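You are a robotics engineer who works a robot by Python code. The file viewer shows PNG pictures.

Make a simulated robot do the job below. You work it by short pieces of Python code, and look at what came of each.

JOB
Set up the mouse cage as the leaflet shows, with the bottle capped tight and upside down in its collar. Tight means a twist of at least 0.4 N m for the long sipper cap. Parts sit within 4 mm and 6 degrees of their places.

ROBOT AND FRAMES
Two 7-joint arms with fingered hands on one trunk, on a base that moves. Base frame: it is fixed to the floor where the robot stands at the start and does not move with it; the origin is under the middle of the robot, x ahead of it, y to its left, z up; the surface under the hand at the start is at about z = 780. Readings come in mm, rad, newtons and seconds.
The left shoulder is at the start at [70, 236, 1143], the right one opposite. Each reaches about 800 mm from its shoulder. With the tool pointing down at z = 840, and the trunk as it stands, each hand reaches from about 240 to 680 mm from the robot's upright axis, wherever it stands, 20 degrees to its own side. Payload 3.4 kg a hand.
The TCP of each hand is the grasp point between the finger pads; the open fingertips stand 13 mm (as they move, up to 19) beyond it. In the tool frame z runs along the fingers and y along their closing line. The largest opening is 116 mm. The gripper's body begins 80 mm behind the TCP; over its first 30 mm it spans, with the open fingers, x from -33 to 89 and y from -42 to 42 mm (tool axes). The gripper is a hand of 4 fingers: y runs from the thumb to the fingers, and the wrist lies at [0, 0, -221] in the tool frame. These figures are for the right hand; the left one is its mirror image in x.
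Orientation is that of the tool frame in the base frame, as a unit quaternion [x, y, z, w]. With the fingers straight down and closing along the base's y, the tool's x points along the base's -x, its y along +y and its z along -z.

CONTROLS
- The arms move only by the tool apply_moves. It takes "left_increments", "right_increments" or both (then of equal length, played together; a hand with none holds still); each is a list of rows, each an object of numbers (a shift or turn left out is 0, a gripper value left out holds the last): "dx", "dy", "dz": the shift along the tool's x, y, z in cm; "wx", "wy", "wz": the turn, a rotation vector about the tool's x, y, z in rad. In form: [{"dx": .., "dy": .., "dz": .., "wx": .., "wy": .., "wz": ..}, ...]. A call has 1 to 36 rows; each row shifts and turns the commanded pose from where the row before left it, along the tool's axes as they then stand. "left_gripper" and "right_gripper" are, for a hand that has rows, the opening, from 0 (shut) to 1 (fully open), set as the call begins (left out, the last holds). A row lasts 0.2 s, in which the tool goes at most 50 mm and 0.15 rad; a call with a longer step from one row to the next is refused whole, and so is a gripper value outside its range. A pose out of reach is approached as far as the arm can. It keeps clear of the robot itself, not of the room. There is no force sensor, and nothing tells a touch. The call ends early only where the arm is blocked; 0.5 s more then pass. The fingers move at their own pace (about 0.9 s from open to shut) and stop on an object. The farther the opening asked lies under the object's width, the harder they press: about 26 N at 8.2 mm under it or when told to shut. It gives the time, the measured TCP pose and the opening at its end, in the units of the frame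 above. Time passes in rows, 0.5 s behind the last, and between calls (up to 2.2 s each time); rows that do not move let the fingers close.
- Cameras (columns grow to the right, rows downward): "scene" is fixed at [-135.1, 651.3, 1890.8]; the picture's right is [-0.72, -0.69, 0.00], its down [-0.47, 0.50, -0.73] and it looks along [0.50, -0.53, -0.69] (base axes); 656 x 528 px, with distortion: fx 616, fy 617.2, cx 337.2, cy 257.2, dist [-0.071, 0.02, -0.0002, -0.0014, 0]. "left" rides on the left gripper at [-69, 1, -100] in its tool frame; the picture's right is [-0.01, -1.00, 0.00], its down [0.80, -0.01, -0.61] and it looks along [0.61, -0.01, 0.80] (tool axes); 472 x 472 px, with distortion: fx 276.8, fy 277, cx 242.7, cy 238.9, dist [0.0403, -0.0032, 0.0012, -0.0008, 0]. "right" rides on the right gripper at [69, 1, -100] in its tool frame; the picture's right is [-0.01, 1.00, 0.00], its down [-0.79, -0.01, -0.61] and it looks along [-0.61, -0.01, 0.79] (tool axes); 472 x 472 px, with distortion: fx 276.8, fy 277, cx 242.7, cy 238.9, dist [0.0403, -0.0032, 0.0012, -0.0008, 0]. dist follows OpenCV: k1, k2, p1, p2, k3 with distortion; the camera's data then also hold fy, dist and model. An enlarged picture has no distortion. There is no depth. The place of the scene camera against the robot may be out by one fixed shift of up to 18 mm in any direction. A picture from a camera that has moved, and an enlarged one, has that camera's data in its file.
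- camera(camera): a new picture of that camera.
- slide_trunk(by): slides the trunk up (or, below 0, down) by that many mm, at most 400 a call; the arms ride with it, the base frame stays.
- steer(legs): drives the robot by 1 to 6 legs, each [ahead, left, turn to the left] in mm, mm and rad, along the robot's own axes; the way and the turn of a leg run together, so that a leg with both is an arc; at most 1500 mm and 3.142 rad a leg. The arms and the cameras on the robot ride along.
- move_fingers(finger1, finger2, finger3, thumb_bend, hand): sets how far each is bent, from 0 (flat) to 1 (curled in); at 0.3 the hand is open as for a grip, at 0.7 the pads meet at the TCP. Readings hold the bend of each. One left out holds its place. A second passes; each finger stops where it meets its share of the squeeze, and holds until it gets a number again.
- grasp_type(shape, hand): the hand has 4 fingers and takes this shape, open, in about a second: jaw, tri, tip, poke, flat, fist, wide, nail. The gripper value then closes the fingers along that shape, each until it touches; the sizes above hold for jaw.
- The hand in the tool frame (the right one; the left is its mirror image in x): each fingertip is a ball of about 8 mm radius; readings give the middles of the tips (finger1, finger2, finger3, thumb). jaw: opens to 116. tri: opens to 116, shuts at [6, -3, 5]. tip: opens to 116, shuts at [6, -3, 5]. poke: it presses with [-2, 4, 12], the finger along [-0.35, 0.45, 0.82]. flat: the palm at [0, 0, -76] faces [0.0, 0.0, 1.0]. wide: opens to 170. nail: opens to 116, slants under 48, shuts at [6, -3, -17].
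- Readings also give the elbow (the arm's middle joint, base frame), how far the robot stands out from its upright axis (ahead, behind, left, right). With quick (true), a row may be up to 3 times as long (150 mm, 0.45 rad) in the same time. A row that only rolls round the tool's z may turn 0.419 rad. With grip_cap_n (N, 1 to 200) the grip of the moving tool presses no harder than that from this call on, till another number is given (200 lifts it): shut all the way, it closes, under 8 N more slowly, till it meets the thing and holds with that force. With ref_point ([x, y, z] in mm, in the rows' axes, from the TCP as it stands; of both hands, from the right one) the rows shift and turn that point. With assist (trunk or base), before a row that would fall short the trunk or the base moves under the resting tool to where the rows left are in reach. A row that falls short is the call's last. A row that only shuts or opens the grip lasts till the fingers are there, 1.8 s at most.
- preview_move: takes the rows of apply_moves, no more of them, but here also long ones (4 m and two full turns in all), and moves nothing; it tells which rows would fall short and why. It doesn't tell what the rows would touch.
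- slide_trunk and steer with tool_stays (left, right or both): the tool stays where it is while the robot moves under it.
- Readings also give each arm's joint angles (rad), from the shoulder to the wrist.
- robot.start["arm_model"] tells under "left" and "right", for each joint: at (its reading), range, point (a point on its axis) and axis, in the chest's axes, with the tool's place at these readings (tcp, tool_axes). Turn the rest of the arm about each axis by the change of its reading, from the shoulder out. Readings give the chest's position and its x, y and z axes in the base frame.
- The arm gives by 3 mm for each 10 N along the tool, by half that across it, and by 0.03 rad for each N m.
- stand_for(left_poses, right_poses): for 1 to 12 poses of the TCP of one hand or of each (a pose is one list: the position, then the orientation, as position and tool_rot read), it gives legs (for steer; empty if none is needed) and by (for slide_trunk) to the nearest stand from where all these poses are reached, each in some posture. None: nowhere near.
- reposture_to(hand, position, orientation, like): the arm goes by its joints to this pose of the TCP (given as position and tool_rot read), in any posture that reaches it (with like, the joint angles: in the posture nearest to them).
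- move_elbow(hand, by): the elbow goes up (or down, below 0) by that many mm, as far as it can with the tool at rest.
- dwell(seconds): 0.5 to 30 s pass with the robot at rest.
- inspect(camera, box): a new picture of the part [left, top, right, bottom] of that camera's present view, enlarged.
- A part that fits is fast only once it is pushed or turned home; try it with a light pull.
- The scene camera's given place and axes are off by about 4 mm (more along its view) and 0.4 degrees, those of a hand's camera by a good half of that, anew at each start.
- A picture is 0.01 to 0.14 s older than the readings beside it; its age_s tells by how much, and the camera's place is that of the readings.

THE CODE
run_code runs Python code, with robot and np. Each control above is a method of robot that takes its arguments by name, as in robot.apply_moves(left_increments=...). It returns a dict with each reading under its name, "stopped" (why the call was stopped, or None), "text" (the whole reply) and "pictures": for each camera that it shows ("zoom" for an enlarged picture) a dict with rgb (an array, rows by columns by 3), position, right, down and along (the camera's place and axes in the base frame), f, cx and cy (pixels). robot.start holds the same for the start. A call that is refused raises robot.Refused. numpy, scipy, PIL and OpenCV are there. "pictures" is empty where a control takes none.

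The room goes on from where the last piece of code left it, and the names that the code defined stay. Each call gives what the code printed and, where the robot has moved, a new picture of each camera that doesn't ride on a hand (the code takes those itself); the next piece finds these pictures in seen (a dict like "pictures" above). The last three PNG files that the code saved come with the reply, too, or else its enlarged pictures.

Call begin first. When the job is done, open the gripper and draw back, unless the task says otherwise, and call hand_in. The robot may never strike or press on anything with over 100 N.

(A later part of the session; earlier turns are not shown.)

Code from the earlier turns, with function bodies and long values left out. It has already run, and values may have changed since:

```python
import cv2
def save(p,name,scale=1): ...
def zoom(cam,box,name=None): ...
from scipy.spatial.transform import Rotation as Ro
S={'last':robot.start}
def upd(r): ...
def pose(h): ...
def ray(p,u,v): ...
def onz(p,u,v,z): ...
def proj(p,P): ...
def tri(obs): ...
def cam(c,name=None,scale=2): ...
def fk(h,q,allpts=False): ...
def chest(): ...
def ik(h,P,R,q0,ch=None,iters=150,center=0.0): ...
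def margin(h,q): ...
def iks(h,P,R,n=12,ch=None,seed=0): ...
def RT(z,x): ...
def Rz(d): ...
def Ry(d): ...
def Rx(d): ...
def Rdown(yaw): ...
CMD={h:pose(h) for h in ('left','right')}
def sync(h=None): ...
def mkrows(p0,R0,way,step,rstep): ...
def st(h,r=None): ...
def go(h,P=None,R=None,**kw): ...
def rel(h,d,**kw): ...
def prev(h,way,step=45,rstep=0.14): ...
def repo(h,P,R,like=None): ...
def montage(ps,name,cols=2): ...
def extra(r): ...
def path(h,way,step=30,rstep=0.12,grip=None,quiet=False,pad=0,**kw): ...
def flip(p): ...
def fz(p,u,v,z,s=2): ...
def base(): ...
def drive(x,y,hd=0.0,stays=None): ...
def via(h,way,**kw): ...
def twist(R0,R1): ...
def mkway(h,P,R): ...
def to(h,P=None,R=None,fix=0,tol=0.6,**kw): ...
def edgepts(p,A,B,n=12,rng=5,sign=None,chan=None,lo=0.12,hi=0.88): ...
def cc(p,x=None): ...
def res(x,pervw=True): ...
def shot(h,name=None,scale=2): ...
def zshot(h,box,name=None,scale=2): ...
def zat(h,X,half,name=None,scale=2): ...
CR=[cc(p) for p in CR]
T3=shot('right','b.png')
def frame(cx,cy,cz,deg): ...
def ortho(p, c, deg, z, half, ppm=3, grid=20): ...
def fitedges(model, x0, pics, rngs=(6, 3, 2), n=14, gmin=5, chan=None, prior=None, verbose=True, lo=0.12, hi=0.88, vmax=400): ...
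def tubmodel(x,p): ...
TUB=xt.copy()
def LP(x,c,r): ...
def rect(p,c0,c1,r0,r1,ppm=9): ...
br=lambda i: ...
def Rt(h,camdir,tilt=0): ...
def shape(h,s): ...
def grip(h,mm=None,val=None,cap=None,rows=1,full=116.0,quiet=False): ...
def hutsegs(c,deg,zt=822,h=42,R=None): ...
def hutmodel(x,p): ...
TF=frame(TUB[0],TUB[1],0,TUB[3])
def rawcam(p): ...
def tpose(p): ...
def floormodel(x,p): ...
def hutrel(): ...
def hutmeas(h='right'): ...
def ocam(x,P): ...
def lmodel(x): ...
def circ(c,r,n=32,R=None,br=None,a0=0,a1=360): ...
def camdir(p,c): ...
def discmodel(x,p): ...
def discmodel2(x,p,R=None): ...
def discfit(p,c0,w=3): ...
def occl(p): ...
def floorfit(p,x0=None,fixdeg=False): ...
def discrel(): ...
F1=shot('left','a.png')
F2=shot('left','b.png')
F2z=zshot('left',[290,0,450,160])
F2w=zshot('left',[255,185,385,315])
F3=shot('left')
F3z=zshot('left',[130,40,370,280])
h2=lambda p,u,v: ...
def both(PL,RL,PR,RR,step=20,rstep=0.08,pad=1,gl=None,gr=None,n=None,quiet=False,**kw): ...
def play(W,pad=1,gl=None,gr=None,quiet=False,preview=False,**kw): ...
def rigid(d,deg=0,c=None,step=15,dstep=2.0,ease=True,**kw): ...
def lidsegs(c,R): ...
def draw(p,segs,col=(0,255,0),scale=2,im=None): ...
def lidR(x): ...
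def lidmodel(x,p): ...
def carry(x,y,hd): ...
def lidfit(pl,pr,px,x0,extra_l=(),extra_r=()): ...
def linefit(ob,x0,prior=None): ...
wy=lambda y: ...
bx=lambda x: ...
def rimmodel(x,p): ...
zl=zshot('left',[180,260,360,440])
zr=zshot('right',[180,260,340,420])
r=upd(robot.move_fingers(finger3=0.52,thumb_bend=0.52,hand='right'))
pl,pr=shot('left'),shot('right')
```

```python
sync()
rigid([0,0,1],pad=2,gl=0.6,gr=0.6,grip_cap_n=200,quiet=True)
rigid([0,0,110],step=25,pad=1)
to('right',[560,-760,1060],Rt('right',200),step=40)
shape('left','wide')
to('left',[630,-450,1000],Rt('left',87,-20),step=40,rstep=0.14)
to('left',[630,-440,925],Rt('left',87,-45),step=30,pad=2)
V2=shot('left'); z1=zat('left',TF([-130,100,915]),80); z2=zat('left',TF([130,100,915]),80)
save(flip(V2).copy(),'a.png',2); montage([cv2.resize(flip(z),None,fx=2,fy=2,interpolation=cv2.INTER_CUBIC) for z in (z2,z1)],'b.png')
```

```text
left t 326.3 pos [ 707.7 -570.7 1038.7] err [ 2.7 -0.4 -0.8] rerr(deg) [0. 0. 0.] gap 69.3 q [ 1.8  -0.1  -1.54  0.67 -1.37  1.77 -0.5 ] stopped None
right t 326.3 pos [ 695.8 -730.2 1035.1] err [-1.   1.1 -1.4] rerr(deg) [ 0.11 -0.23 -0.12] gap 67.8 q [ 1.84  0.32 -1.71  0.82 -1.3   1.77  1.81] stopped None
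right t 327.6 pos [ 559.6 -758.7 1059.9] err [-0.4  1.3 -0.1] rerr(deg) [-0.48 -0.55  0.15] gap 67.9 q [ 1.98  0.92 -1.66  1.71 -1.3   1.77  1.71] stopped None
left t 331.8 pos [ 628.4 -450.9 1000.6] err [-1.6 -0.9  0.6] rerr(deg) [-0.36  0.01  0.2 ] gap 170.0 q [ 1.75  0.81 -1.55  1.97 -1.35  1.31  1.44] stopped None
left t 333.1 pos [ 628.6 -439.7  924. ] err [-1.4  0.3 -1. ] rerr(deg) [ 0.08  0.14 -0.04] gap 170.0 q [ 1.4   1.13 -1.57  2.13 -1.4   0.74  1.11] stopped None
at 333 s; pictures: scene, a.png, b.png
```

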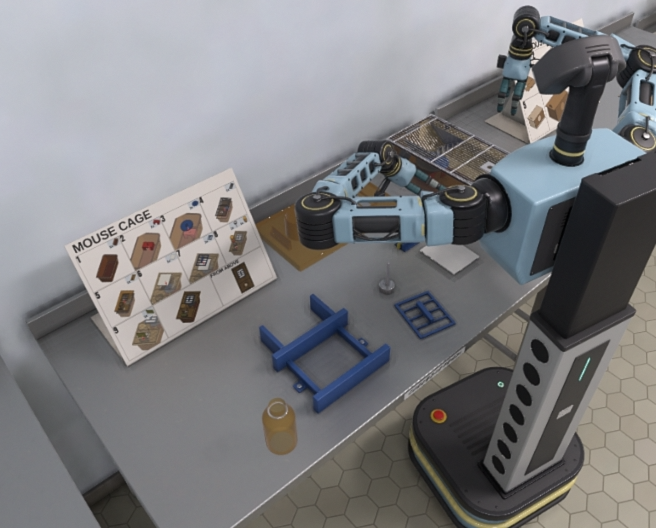

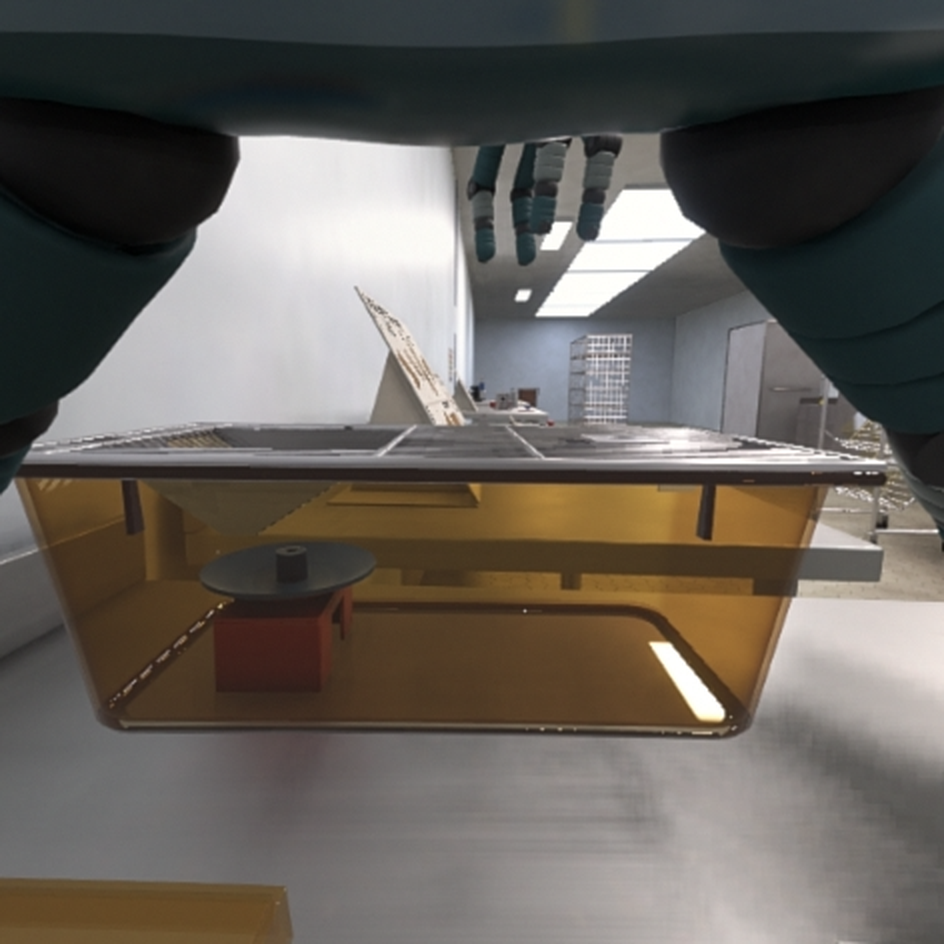

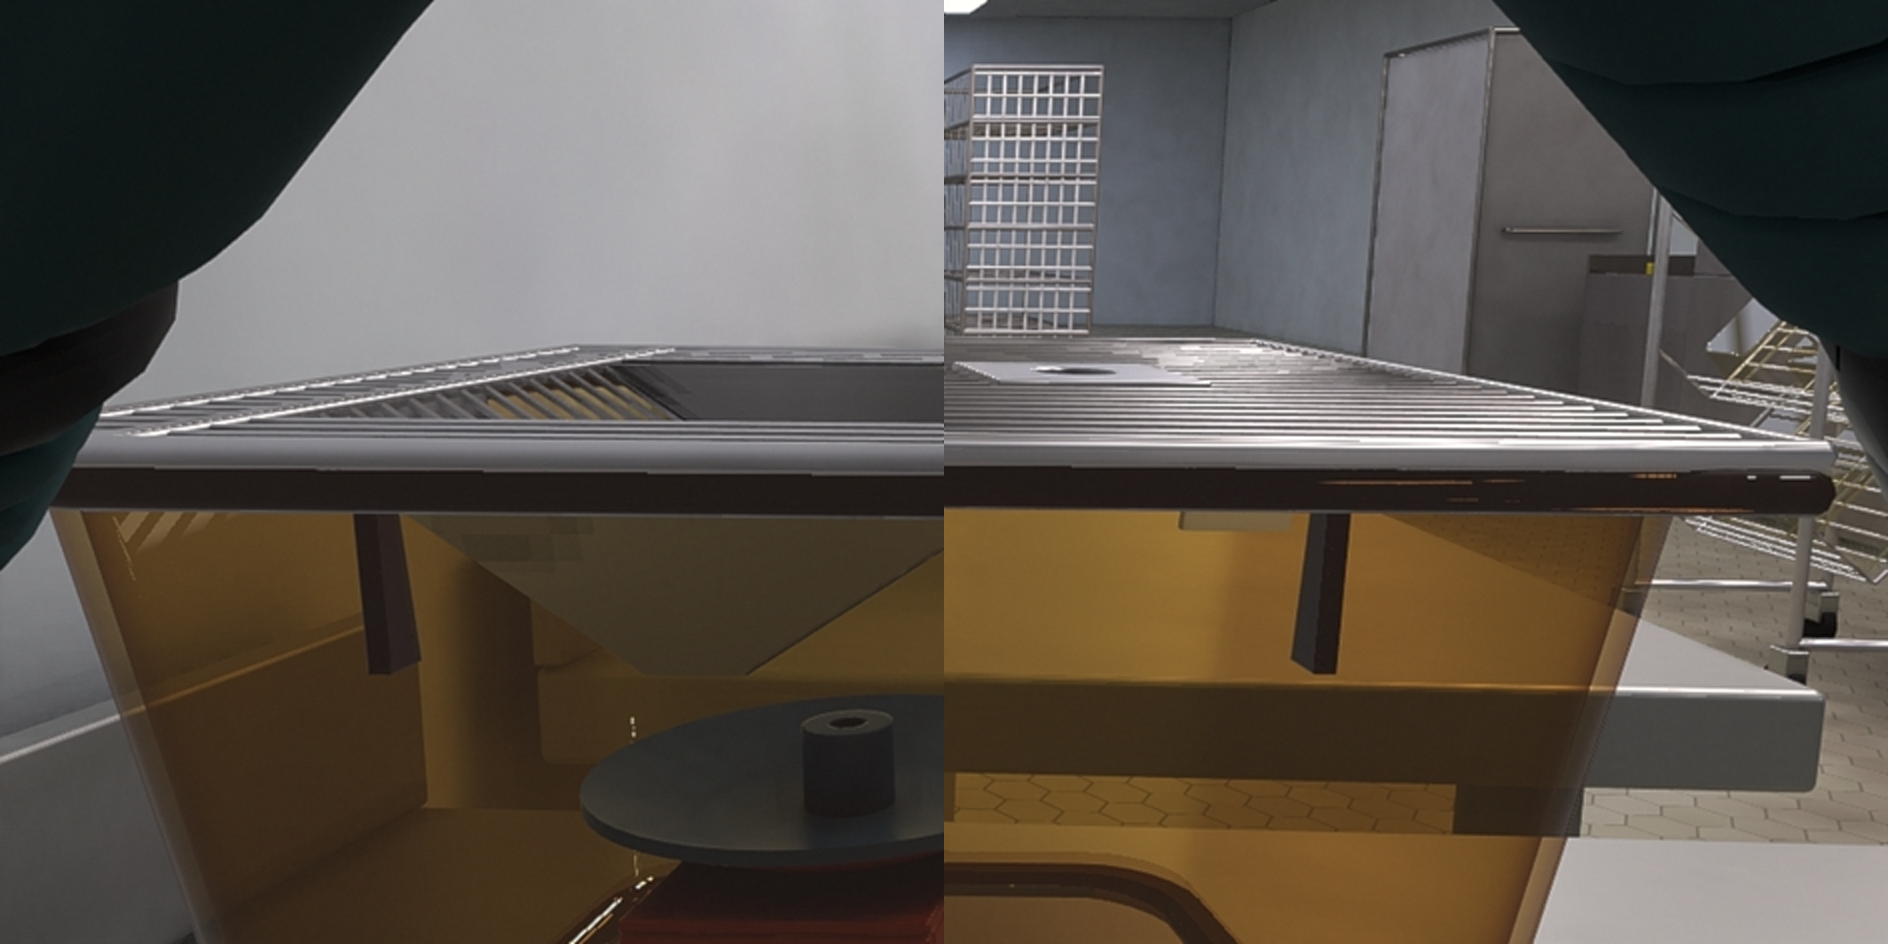

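```python
via('left',[([630,-420,1020],Rt('left',87,-20)),([600,-180,1070],Rt('left',20,0))],step=45)
def topbase(x): return frame(x[0],x[1],x[2],x[3])
# top frame: +x from the collar end to the window end
def topmodel(x,p):
    F=topbase(x); l,w,sk=x[4]/2,x[5]/2,x[6]; o=(p['position']-x[:3])@Rz(x[3]); out=[]
    for ax,s in [(0,1),(0,-1),(1,1),(1,-1)]:
        h=[l,w]; a=np.zeros(3); b=np.zeros(3); a[ax]=b[ax]=s*h[ax]; a[1-ax]=-h[1-ax]; b[1-ax]=h[1-ax]
        if o[ax]*s>h[ax]: a[2]=b[2]=-sk
        c=(a+b)/2; c[ax]-=s*5; out.append((F(a),F(b),F(c)))
    wx,wl,ww=x[7:10]
    for ax,s in [(0,1),(0,-1),(1,1),(1,-1)]:
        h=[wl/2,ww/2]; a=np.zeros(3); b=np.zeros(3); a[ax]=b[ax]=s*h[ax]; a[1-ax]=-h[1-ax]; b[1-ax]=h[1-ax]
        if (o-[wx,0,0])[ax]*s<h[ax]: a[2]=b[2]=-2.5
        c=(a+b)/2; c[ax]+=s*5; out.append((F(a+[wx,0,0]),F(b+[wx,0,0]),F(c+[wx,0,0])))
    return out
xtop,_=fitedges(topmodel,[805,-294.5,796,-95,385,215,16,60,100,80],[F1,F2,F3,F2w,F3z,T3,CR[2],CR[3]],chan=[1,0,-1],rngs=(6,3,2),gmin=4)
montage([ortho(p,xtop[:2],xtop[3],xtop[2],(200,115),3,grid=20) for p in (F1,F2,F3)],'a.png',3)
TFt=topbase(xtop); loc=lambda X:(np.array(X)-xtop[:3])@Rz(xtop[3])
print('slot corners F3z',[loc(onz(F3z,u,v,xtop[2])) for u,v in [(189,167),(360,218)]])
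print('hole',loc(onz(F2z,167,259,xtop[2]-1)),loc(onz(F3z,236,311,xtop[2]-1)))
```

```text
left t 336.7 pos [ 601.7 -182.3 1070.3] err [ 1.7 -2.3  0.3] rerr(deg) [-0.07 -0.25 -0.19] gap 170.0 q [ 1.78  1.46 -1.26  2.23 -1.22  1.96 -0.07] stopped None
n 729 med 0.39 x [ 803.34 -295.27  794.93  -95.23  387.36  214.63   18.22   71.37  105.22   84.62]
slot corners F3z [array([-176.45,  -42.05,    0.  ]), array([-175.73,   42.99,    0.  ])]
hole [-108.78    0.9    -1.  ] [-110.3     0.12   -1.  ]
at 337 s; pictures: scene
```

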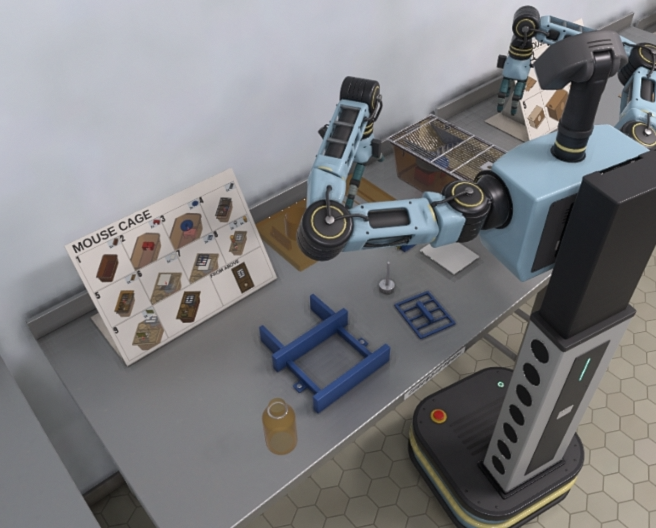

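```python
montage([ortho(p,xtop[:2],xtop[3],xtop[2],(200,115),2.5,grid=20) for p in (F1,F2,F3)],'t.png',3)
```

```text
at 337 s; pictures: t.png
```

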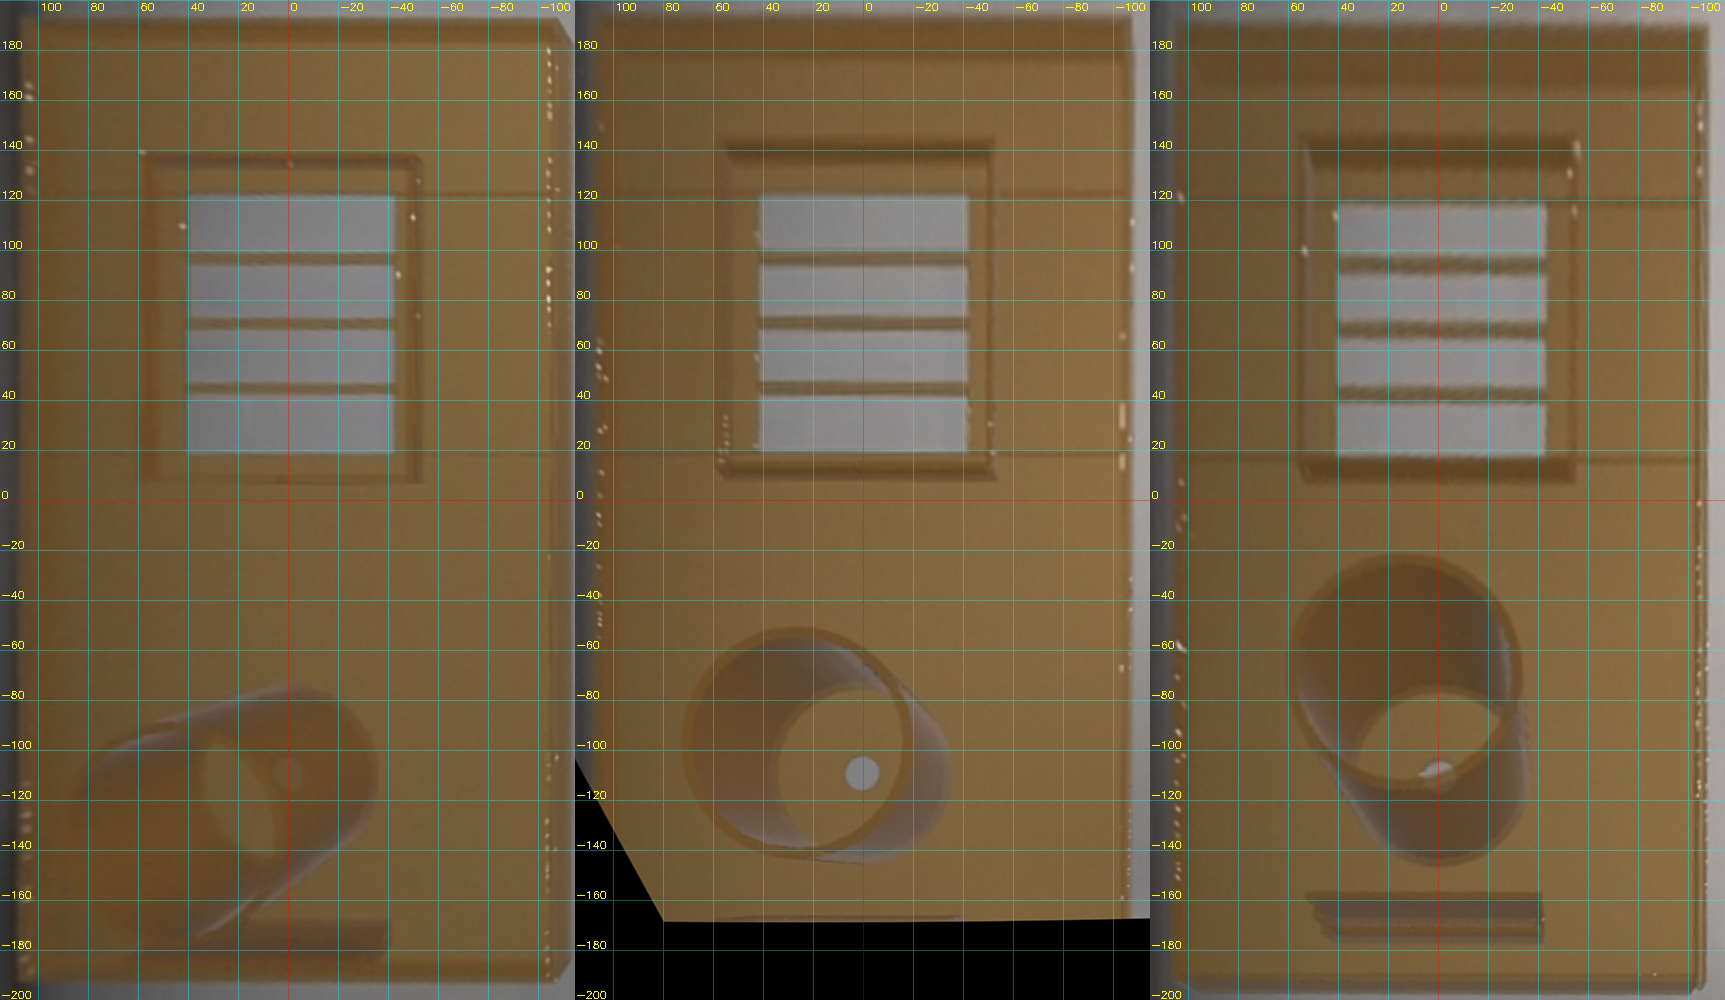

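```python
TOP0=xtop.copy()
drive(150,-300,np.radians(-5))
drive(240,-10,np.radians(-5))
to('left',[560,330,1080],Rt('left',0),step=45)
COL=TFt([-109.8,0.3,0]); print(COL)
Rc=Rt('right',TOP0[3]+270)
to('right',[COL[0]-30,COL[1],960],Rc,step=40,grip=1.0)
to('right',[COL[0],COL[1],900],Rc,step=25,fix=1,pad=2)
p=shot('right'); pz=zat('right',COL+[0,0,35],100)
def colmodel(x,p):
    c=np.array(x[:3]); a=camdir(p,c)
    return circ(c+[0,0,x[3]],x[4],28)+circ(c+[0,0,x[3]],x[5],28)+circ(c,7,10)+circ(c,x[4],8,a0=a-70,a1=a+70)
montage([draw(p,colmodel([*COL,51,36,33.2],p)+topmodel(TOP0,p)),draw(pz,[])],'a.png')
```

```text
base [ 144.9  -300.7    -0.08] stopped None {} out [537.0, 263.0, 572.0, 504.0]
left [ 501.8  -11.5 1069.8]
right [ 594.4 -581.2 1060.9]
base [239.9   -7.2   -0.08] stopped None {} out [537.0, 263.0, 573.0, 503.0]
left [ 598.4  280.2 1070.6]
right [ 690.4 -290.5 1060.5]
left t 343.7 pos [ 560.2  327.7 1079.4] err [ 0.2 -2.3 -0.6] rerr(deg) [0.23 0.23 0.11] gap 170.0 q [ 1.76  1.69 -1.19  2.28 -1.19  2.02 -0.81] stopped None
[ 813.65 -185.96  794.93]
right t 346.1 pos [ 784.8 -185.9  961.1] err [1.15 0.06 1.1 ] rerr(deg) [ 0.22 -0.12 -0.15] gap 115.9 q [ 1.75  0.45 -1.75  1.28 -1.39  1.51  2.39] stopped None
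right t 347.9 pos [ 813.5 -185.9  902.8] err [-0.15  0.06  2.8 ] rerr(deg) [-0.23 -0.1  -0.15] gap 115.9 q [ 1.63  0.34 -1.78  1.07 -1.43  1.43  2.29] stopped None
at 348 s; pictures: scene, a.png
```

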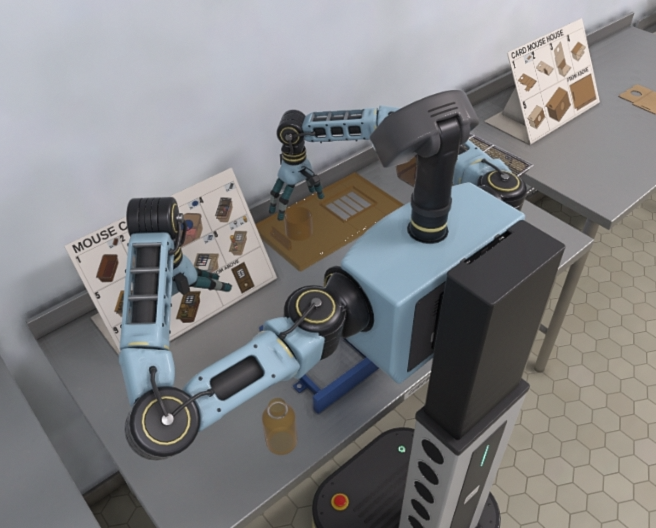

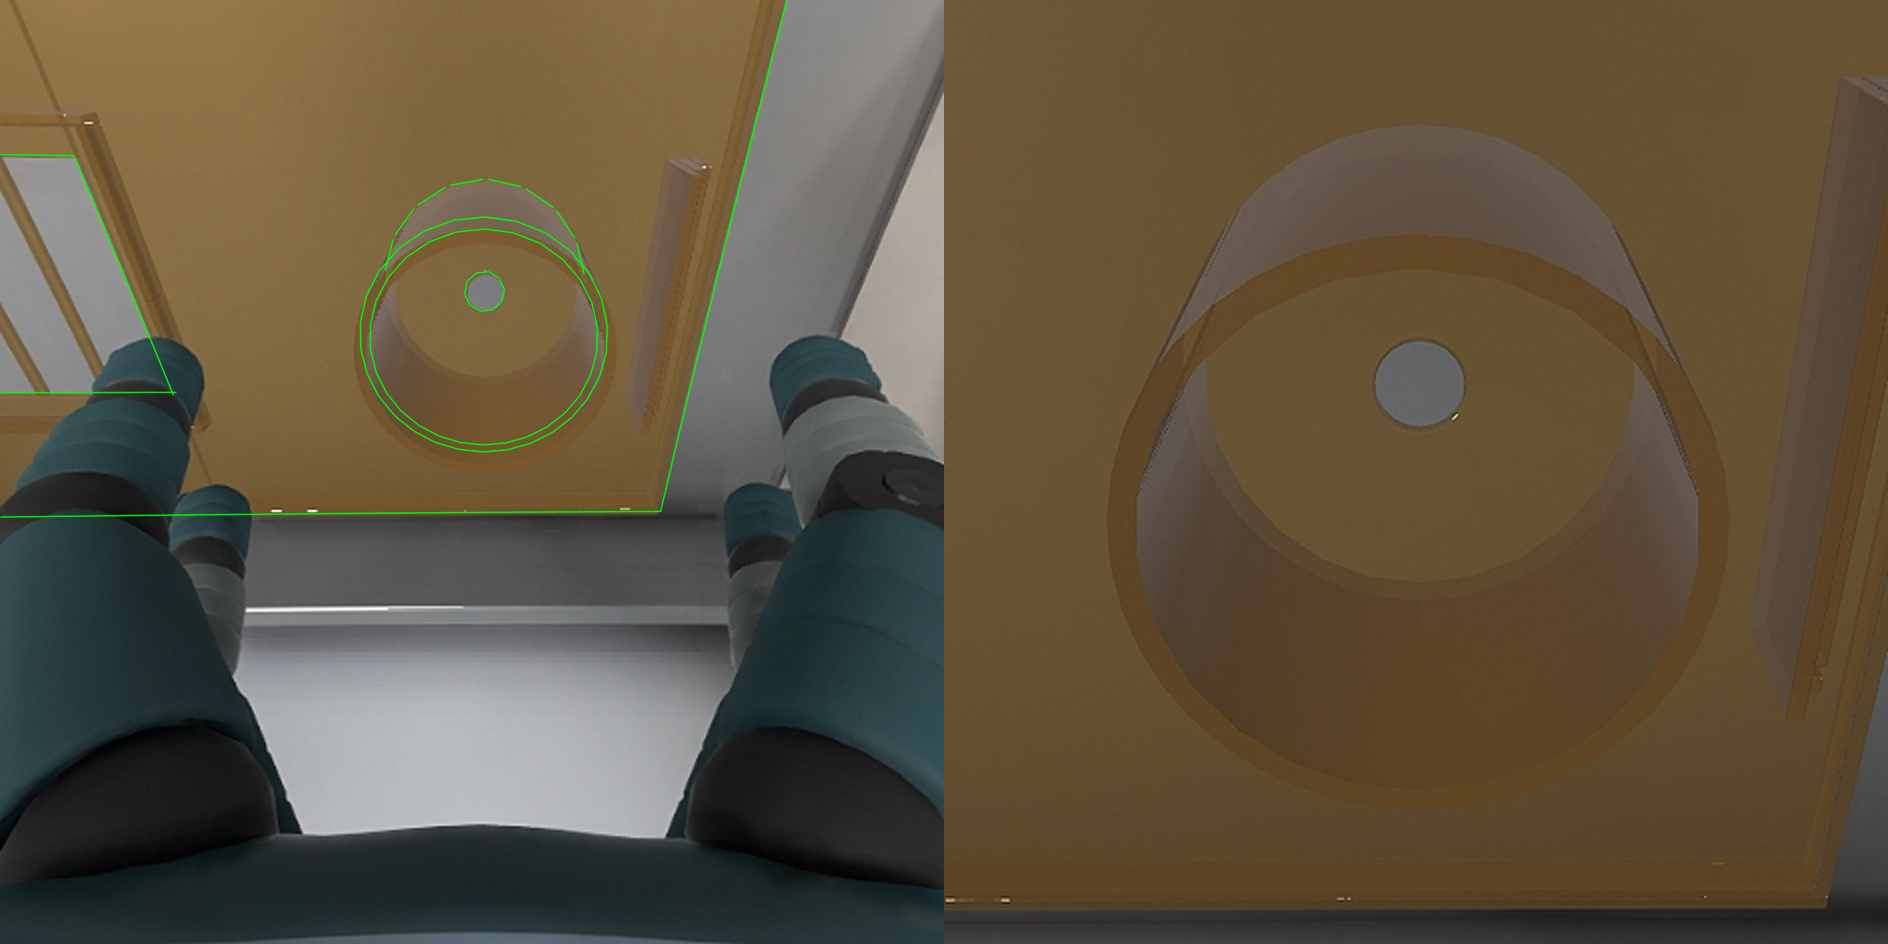

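```python
xc,_=fitedges(colmodel,[*COL,60,36,33],[pz,F2z,F3z],n=1,lo=0.5,hi=0.5,gmin=0.8,chan=[0.5,0,-1.5],rngs=(5,3,2))
COLH=xc[3]
rel('right',[0,0,839-pose('right')[0][2]+1.0],step=12,pad=1,grip=0.85)
p=shot('right'); tp,tR=tpose(p); print(tp)
grip('right',val=0,cap=30)
p=shot('right'); save(draw(p,colmodel(xc,p)+topmodel(TOP0,p)),'a.png')
```

```text
n 195 med 0.28 x [ 812.35 -185.32  800.03   60.65   35.49   32.19]
right t 349.9 pos [ 814.7 -185.4  838.4] err [1.05 0.56 1.2 ] rerr(deg) [ 0.1  -0.23 -0.15] gap 99.1 q [ 1.52  0.31 -1.81  1.   -1.48  1.32  2.27] stopped None
[ 814.51 -185.25  839.5 ]
right gap 55.4 bend [0.48, 0.49, 0.53, 0.51] tips [[19.2, 39.5, 5.6], [-18.8, 39.2, 5.5], [-19.5, -32.9, 4.1], [18.9, -34.1, 4.8]] pos [814.3, -185.5, 837.8] {} None
at 352 s; pictures: scene, a.png
```

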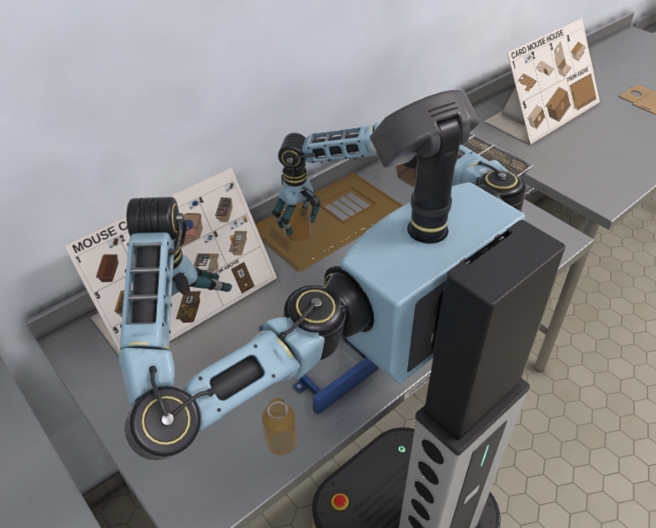

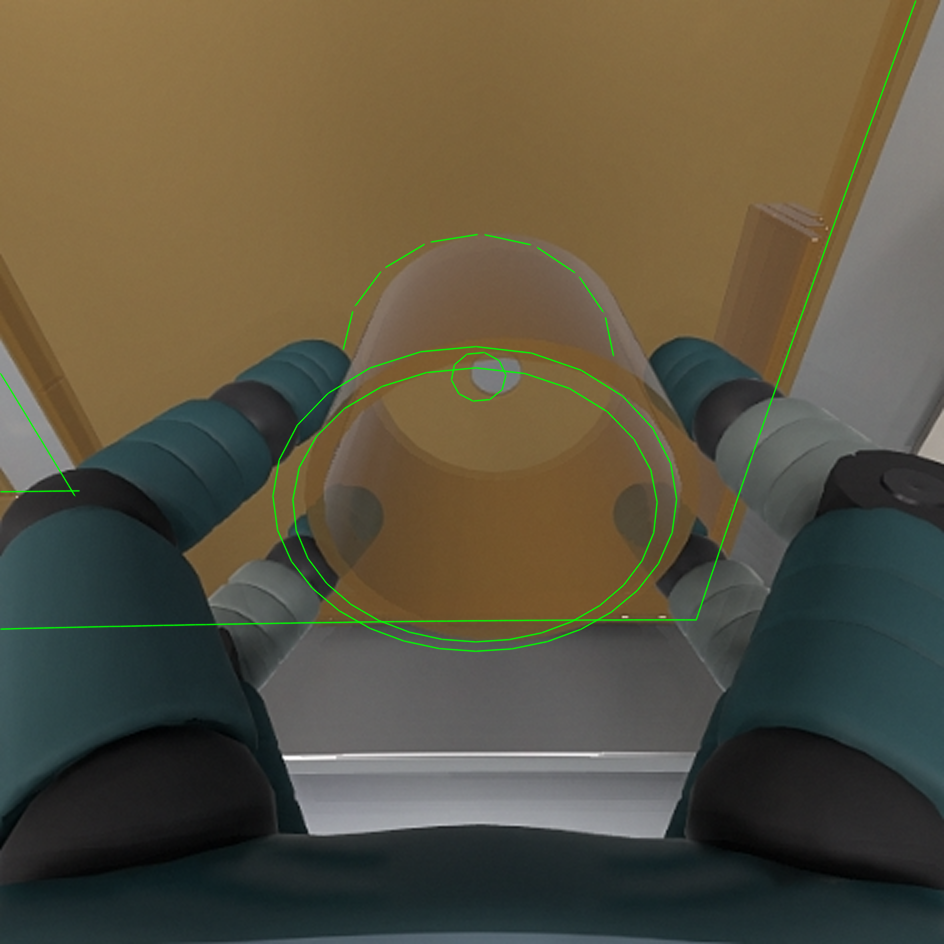

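```python
pg=p
rel('right',[-3,0,30],step=6,pad=2)
p=shot('right'); print(S['last']['right_fingertips'])
def topR(x): return Ro.from_rotvec(np.radians([x[4],x[5],0])).as_matrix()@Rz(x[3])
def topsegs(c,R):
    L=lambda *a: np.array(c)+R@np.array(a,float); l,w=193,107.3; E=[]
    for z in (0,-16): E+=[(L(l,w,z),L(l,-w,z)),(L(-l,w,z),L(-l,-w,z)),(L(l,w,z),L(-l,w,z)),(L(l,-w,z),L(-l,-w,z))]
    E+=[(L(x,42,0),L(x,-42,0)) for x in (18.5,123)]+[(L(18.5,y,0),L(123,y,0)) for y in (42,-42)]
    return E+circ(L(-110,0,0),7,10,R)+circ(L(-110,0,60),36,24,R)
c=TOP0[:3]+[-3,4,30]
montage([draw(pg,topsegs(TOP0[:3]+[0,4,0],Rz(TOP0[3]))),draw(p,topsegs(c,Rz(TOP0[3])))],'a.png')
zs=zoom('scene',[245,150,415,287],'b.png')
```

```text
right t 354.4 pos [ 810.3 -184.4  868.7] err [-0.35  1.56  1.5 ] rerr(deg) [ 0.11 -0.01 -0.27] gap 55.4 q [ 1.57  0.34 -1.79  1.07 -1.46  1.37  2.29] stopped None
[[19.2, 39.5, 5.6], [-18.8, 39.2, 5.5], [-19.5, -32.9, 4.1], [19.7, -32.6, 4.0]]
at 354 s; pictures: scene, a.png, b.png
```

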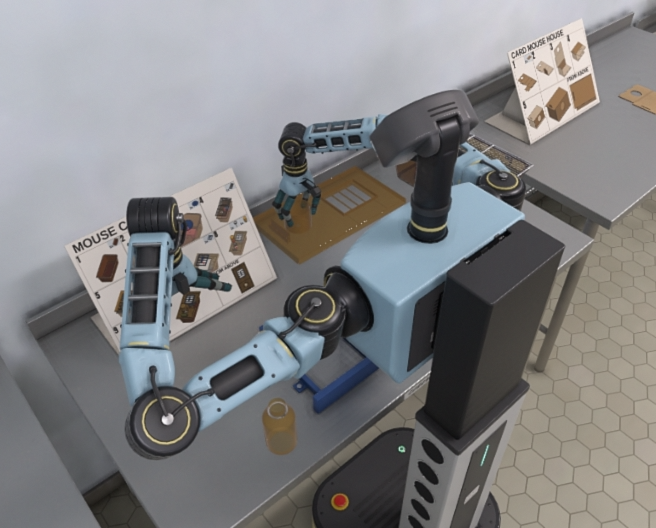

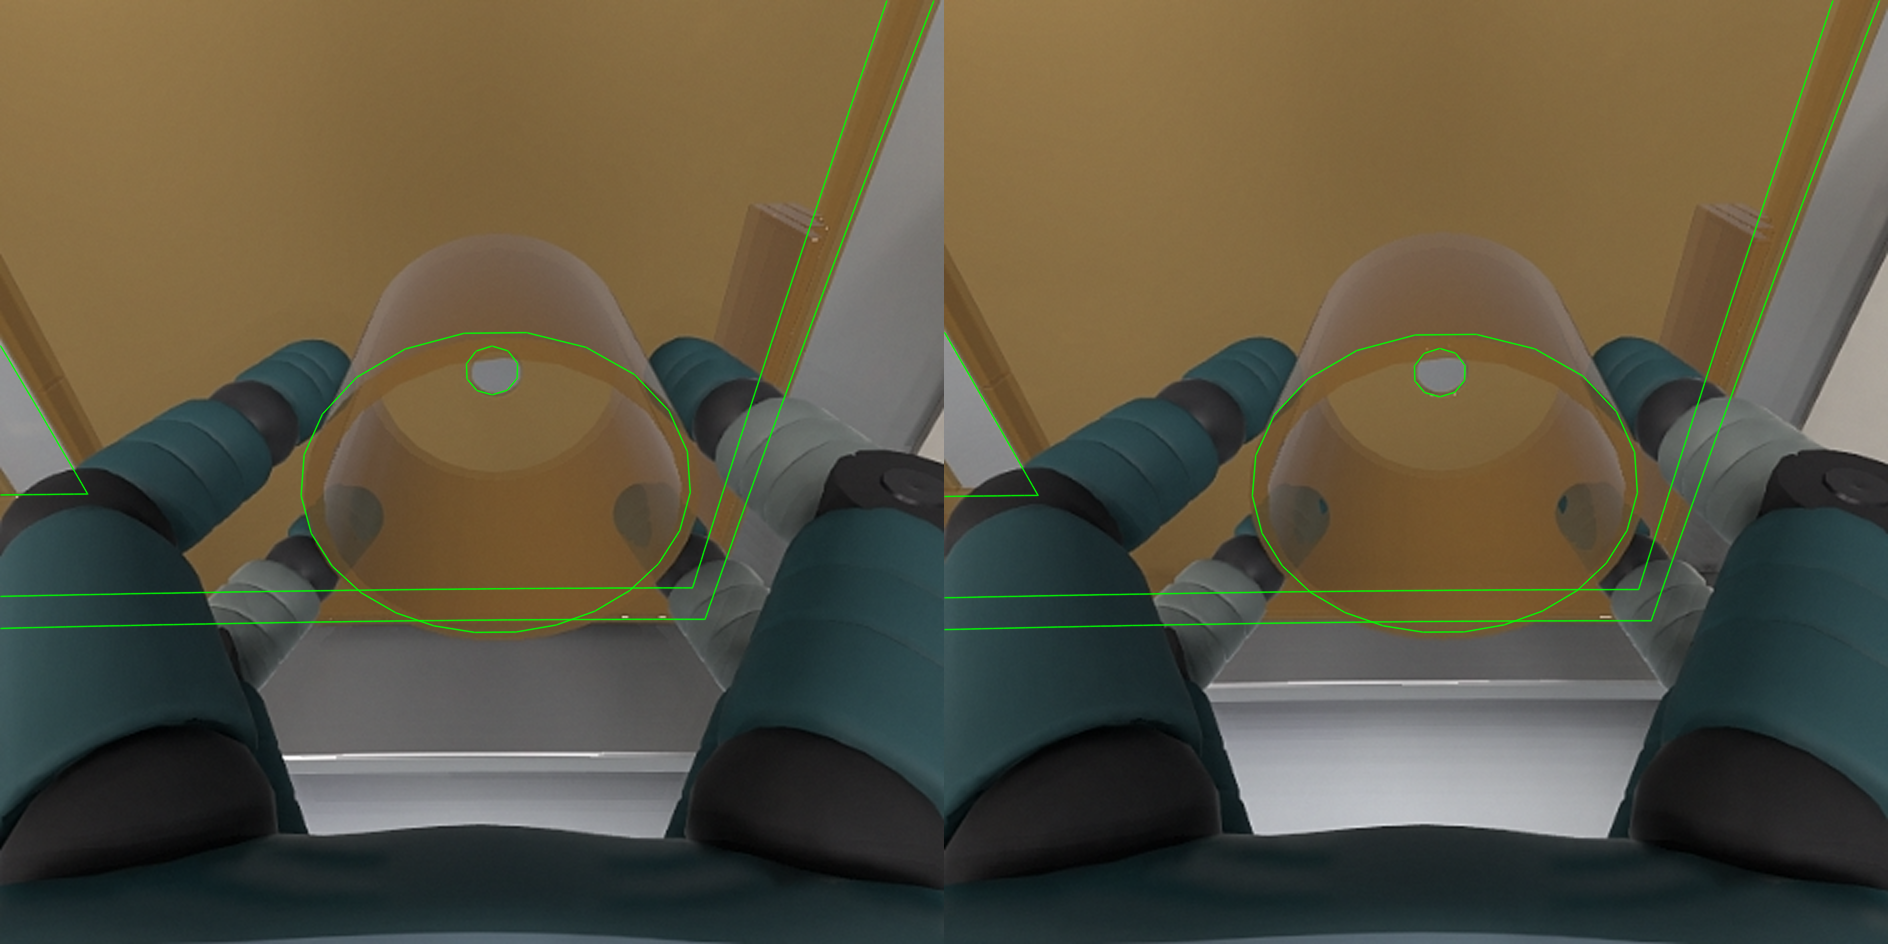

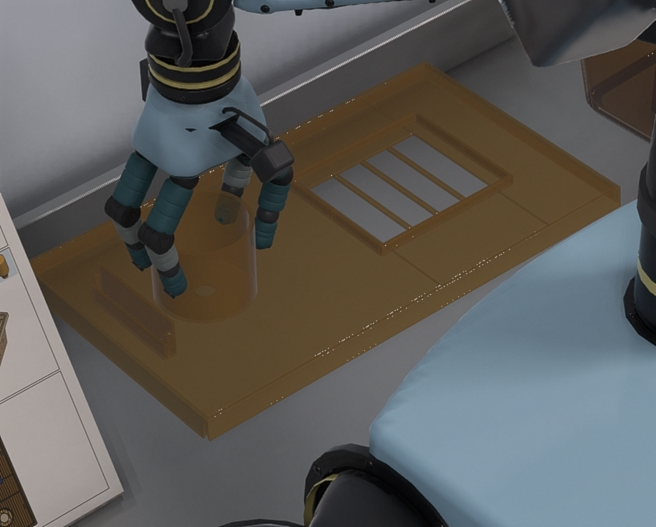

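```python
tp,tR=tpose(p); TOPh=(tR.T@(c+[-0.5,0.8,0]-tp),tR.T@Rz(TOP0[3])); print(TOPh)
rel('right',[-25,-5,160],step=20)
drive(100,-10,base()[2])
P0=CMD['right'][0]; R0=CMD['right'][1]
Rfin=Rz(TUB[3])@TOPh[1].T
to('right',[540,-250,1030],R0,step=25)
to('right',[520,-270,1030],Rfin,step=25,rstep=0.08)
p=shot('right'); tp,tR=tpose(p)
save(draw(p,topsegs(tp+tR@TOPh[0],tR@TOPh[1])),'a.png')
```

```text
(array([   0.65, -106.5 ,   42.82]), array([[-0., -1.,  0.],
       [-1.,  0.,  0.],
       [-0., -0., -1.]]))
right t 356.8 pos [ 787.8 -189.8 1028.7] err [2.15 1.16 1.5 ] rerr(deg) [ 0.23  0.1  -0.04] gap 55.4 q [ 1.85  0.43 -1.7   1.21 -1.32  1.65  2.35] stopped None
base [101.   -12.4   -0.09] stopped None {} out [612.0, 263.0, 578.0, 393.0]
left [ 420.4  326.2 1080.1]
right [ 647.2 -192.3 1027.5]
right t 360.5 pos [ 539.2 -251.7 1029.7] err [-0.8 -1.7 -0.3] rerr(deg) [-0.01 -0.23 -0.  ] gap 55.3 q [ 1.92  0.88 -1.69  1.82 -1.31  1.66  2.52] stopped None
right t 365.4 pos [ 519.6 -268.4 1029. ] err [-0.4  1.6 -1. ] rerr(deg) [ 0.02  0.29 -0.21] gap 55.3 q [ 1.86  0.97 -1.59  1.9  -1.35  1.73  0.92] stopped None
at 365 s; pictures: scene, a.png
```

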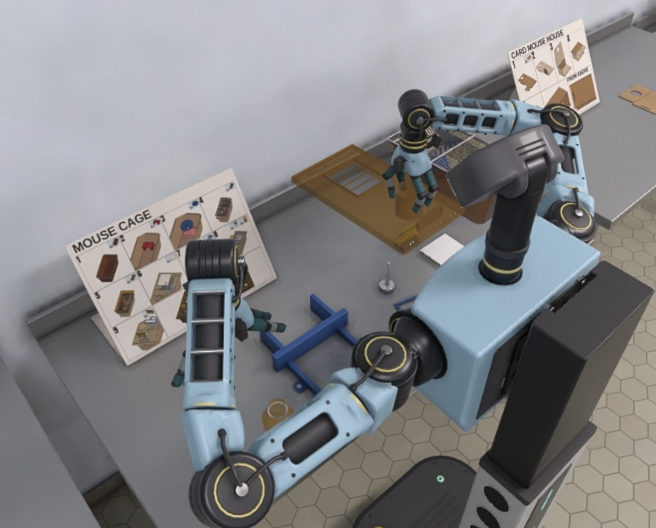

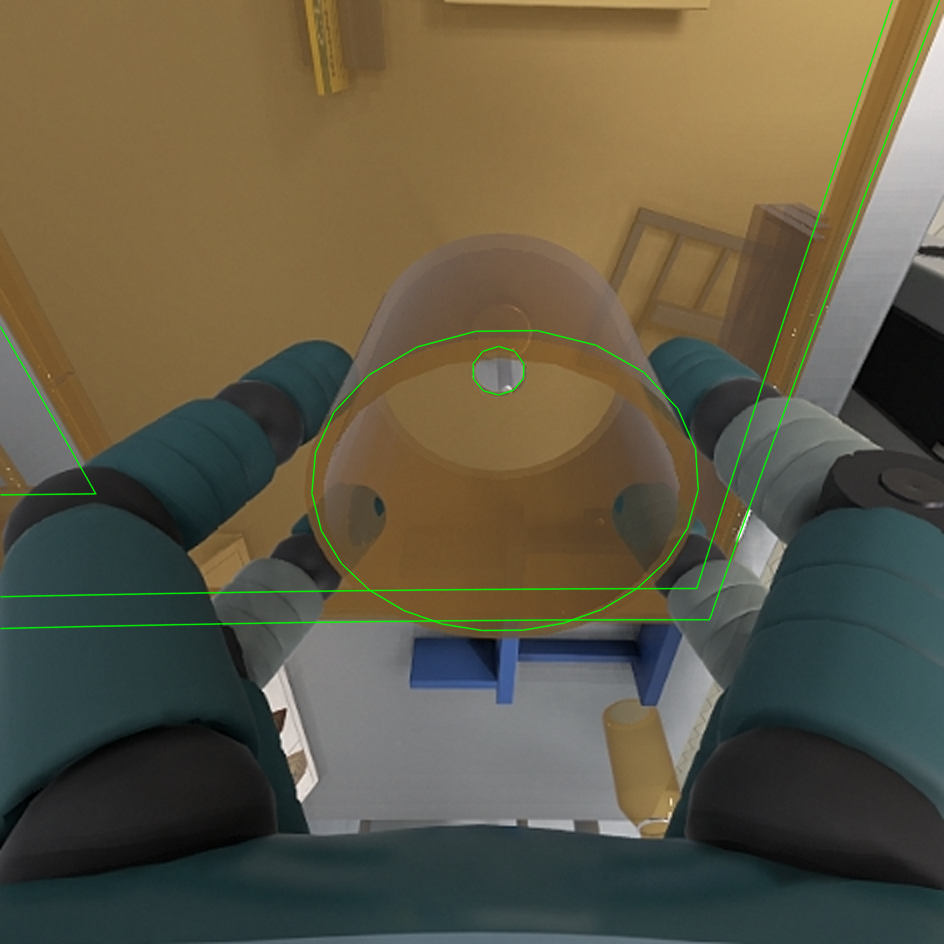

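```python
drive(130,-380,base()[2])
tgt=TF([0,0,923.0]); Pt=tgt-Rfin@TOPh[0]; print(Pt)
to('right',Pt+[0,0,45],Rfin,step=20,pad=0)
to('left',[640,-380,1010],Rt('left',87,-25),step=45,rstep=0.14,pad=1)
pl=shot('left'); pr=shot('right'); tp,tR=tpose(pr); c,Rc=tp+tR@TOPh[0],tR@TOPh[1]
def rimsegs(z=None):
    z=TUB[2] if z is None else z; l,w=187,102; C=[TF([a*l,b*w,z]) for a,b in ((1,1),(1,-1),(-1,-1),(-1,1))]
    return [(C[i],C[(i+1)%4]) for i in range(4)]
montage([draw(p,rimsegs(),col=(255,0,0),im=draw(p,topsegs(c,Rc))) for p in (pl,pr)],'a.png')
```

```text
base [ 133.3  -379.3    -0.08] stopped None {} out [507.0, 263.0, 577.0, 509.0]
left [ 449.   -43.7 1080.1]
right [ 551.7 -635.6 1029.6]
[ 529.15 -641.12  966.17]
right t 369.6 pos [ 526.9 -642.2 1010.4] err [-2.25 -1.08 -0.77] rerr(deg) [-0.07  0.05 -0.21] gap 55.0 q [ 1.83  1.06 -1.6   2.02 -1.37  1.69  0.95] stopped None
left t 373.6 pos [ 641.4 -376.6 1007.5] err [ 1.4  3.4 -2.5] rerr(deg) [-0.    0.    0.01] gap 170.0 q [ 1.53  0.61 -1.33  1.58 -1.37  1.41  1.  ] stopped None
at 374 s; pictures: scene, a.png
```

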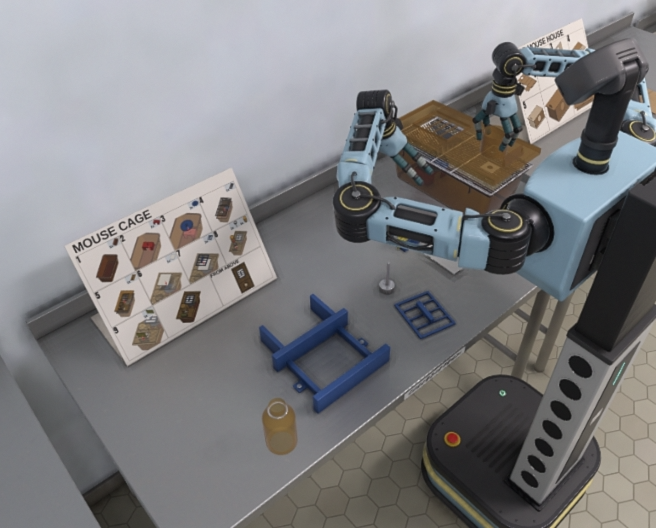

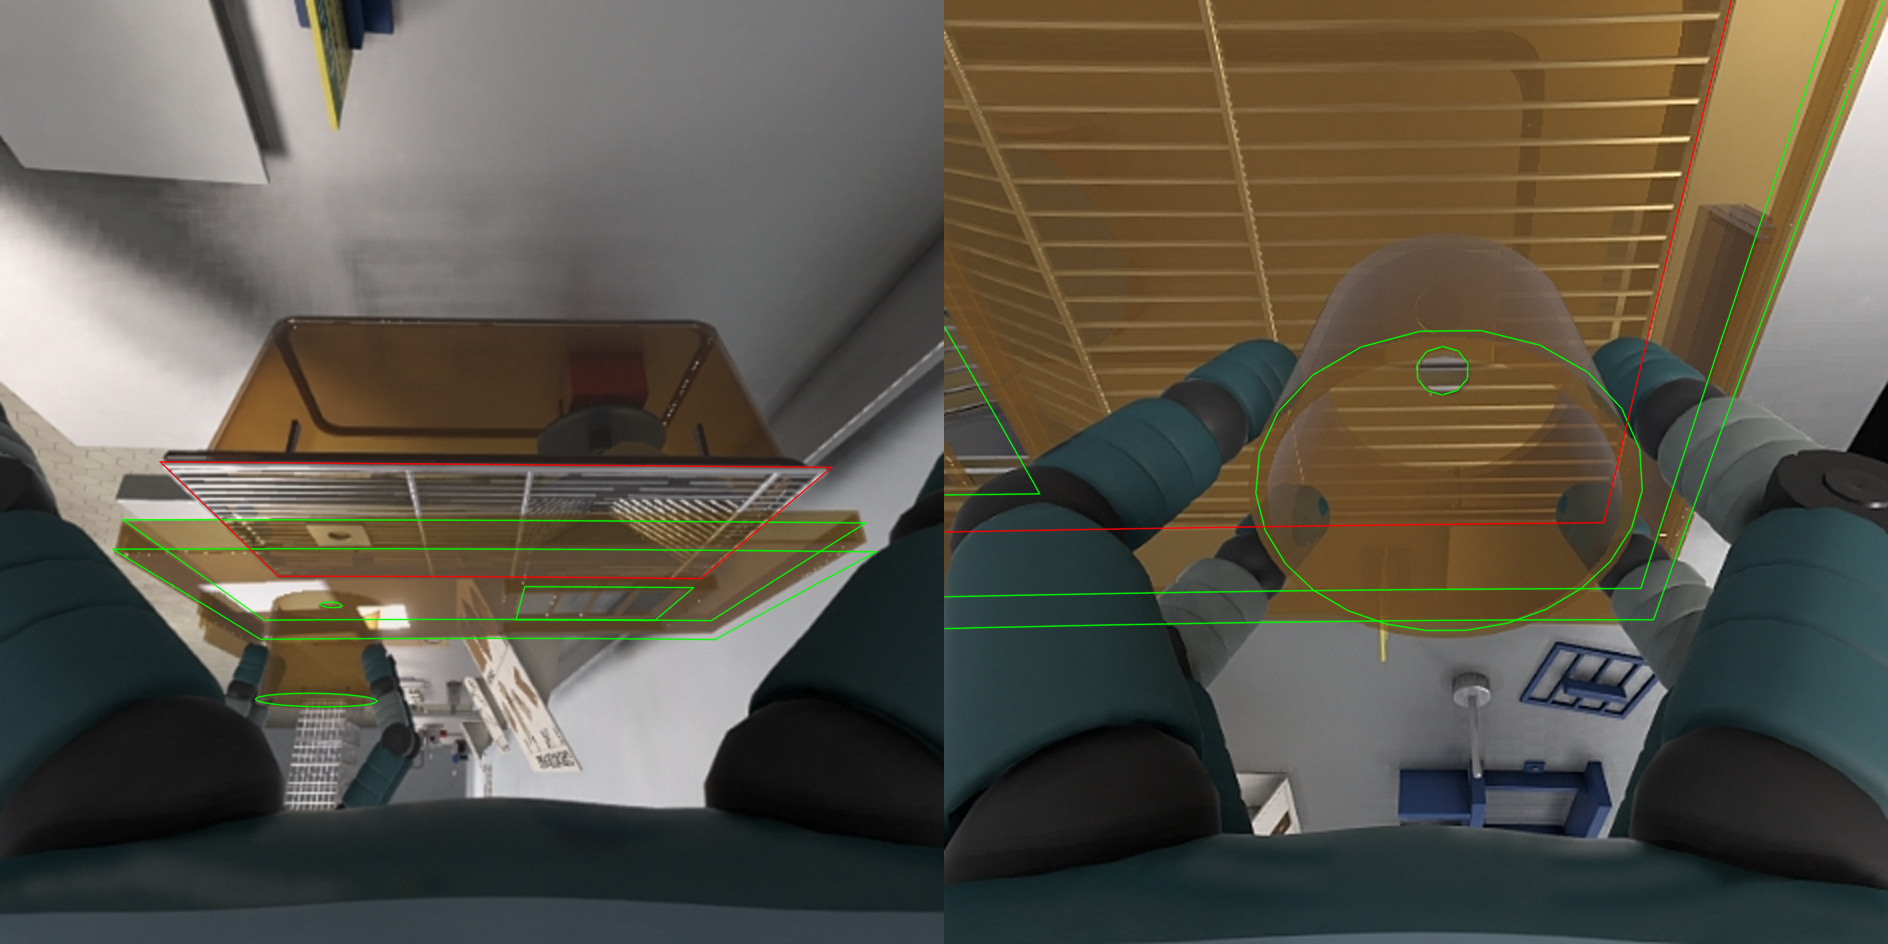

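```python
zA=zshot('left',[45,215,165,335]); zB=zshot('left',[335,215,455,335])
montage([cv2.resize(np.clip(z['rgb']*1.4,0,255).astype(np.uint8),None,fx=2,fy=2,interpolation=cv2.INTER_CUBIC) for z in (zA,zB)],'a.png')
```

```text
at 374 s; pictures: a.png
```

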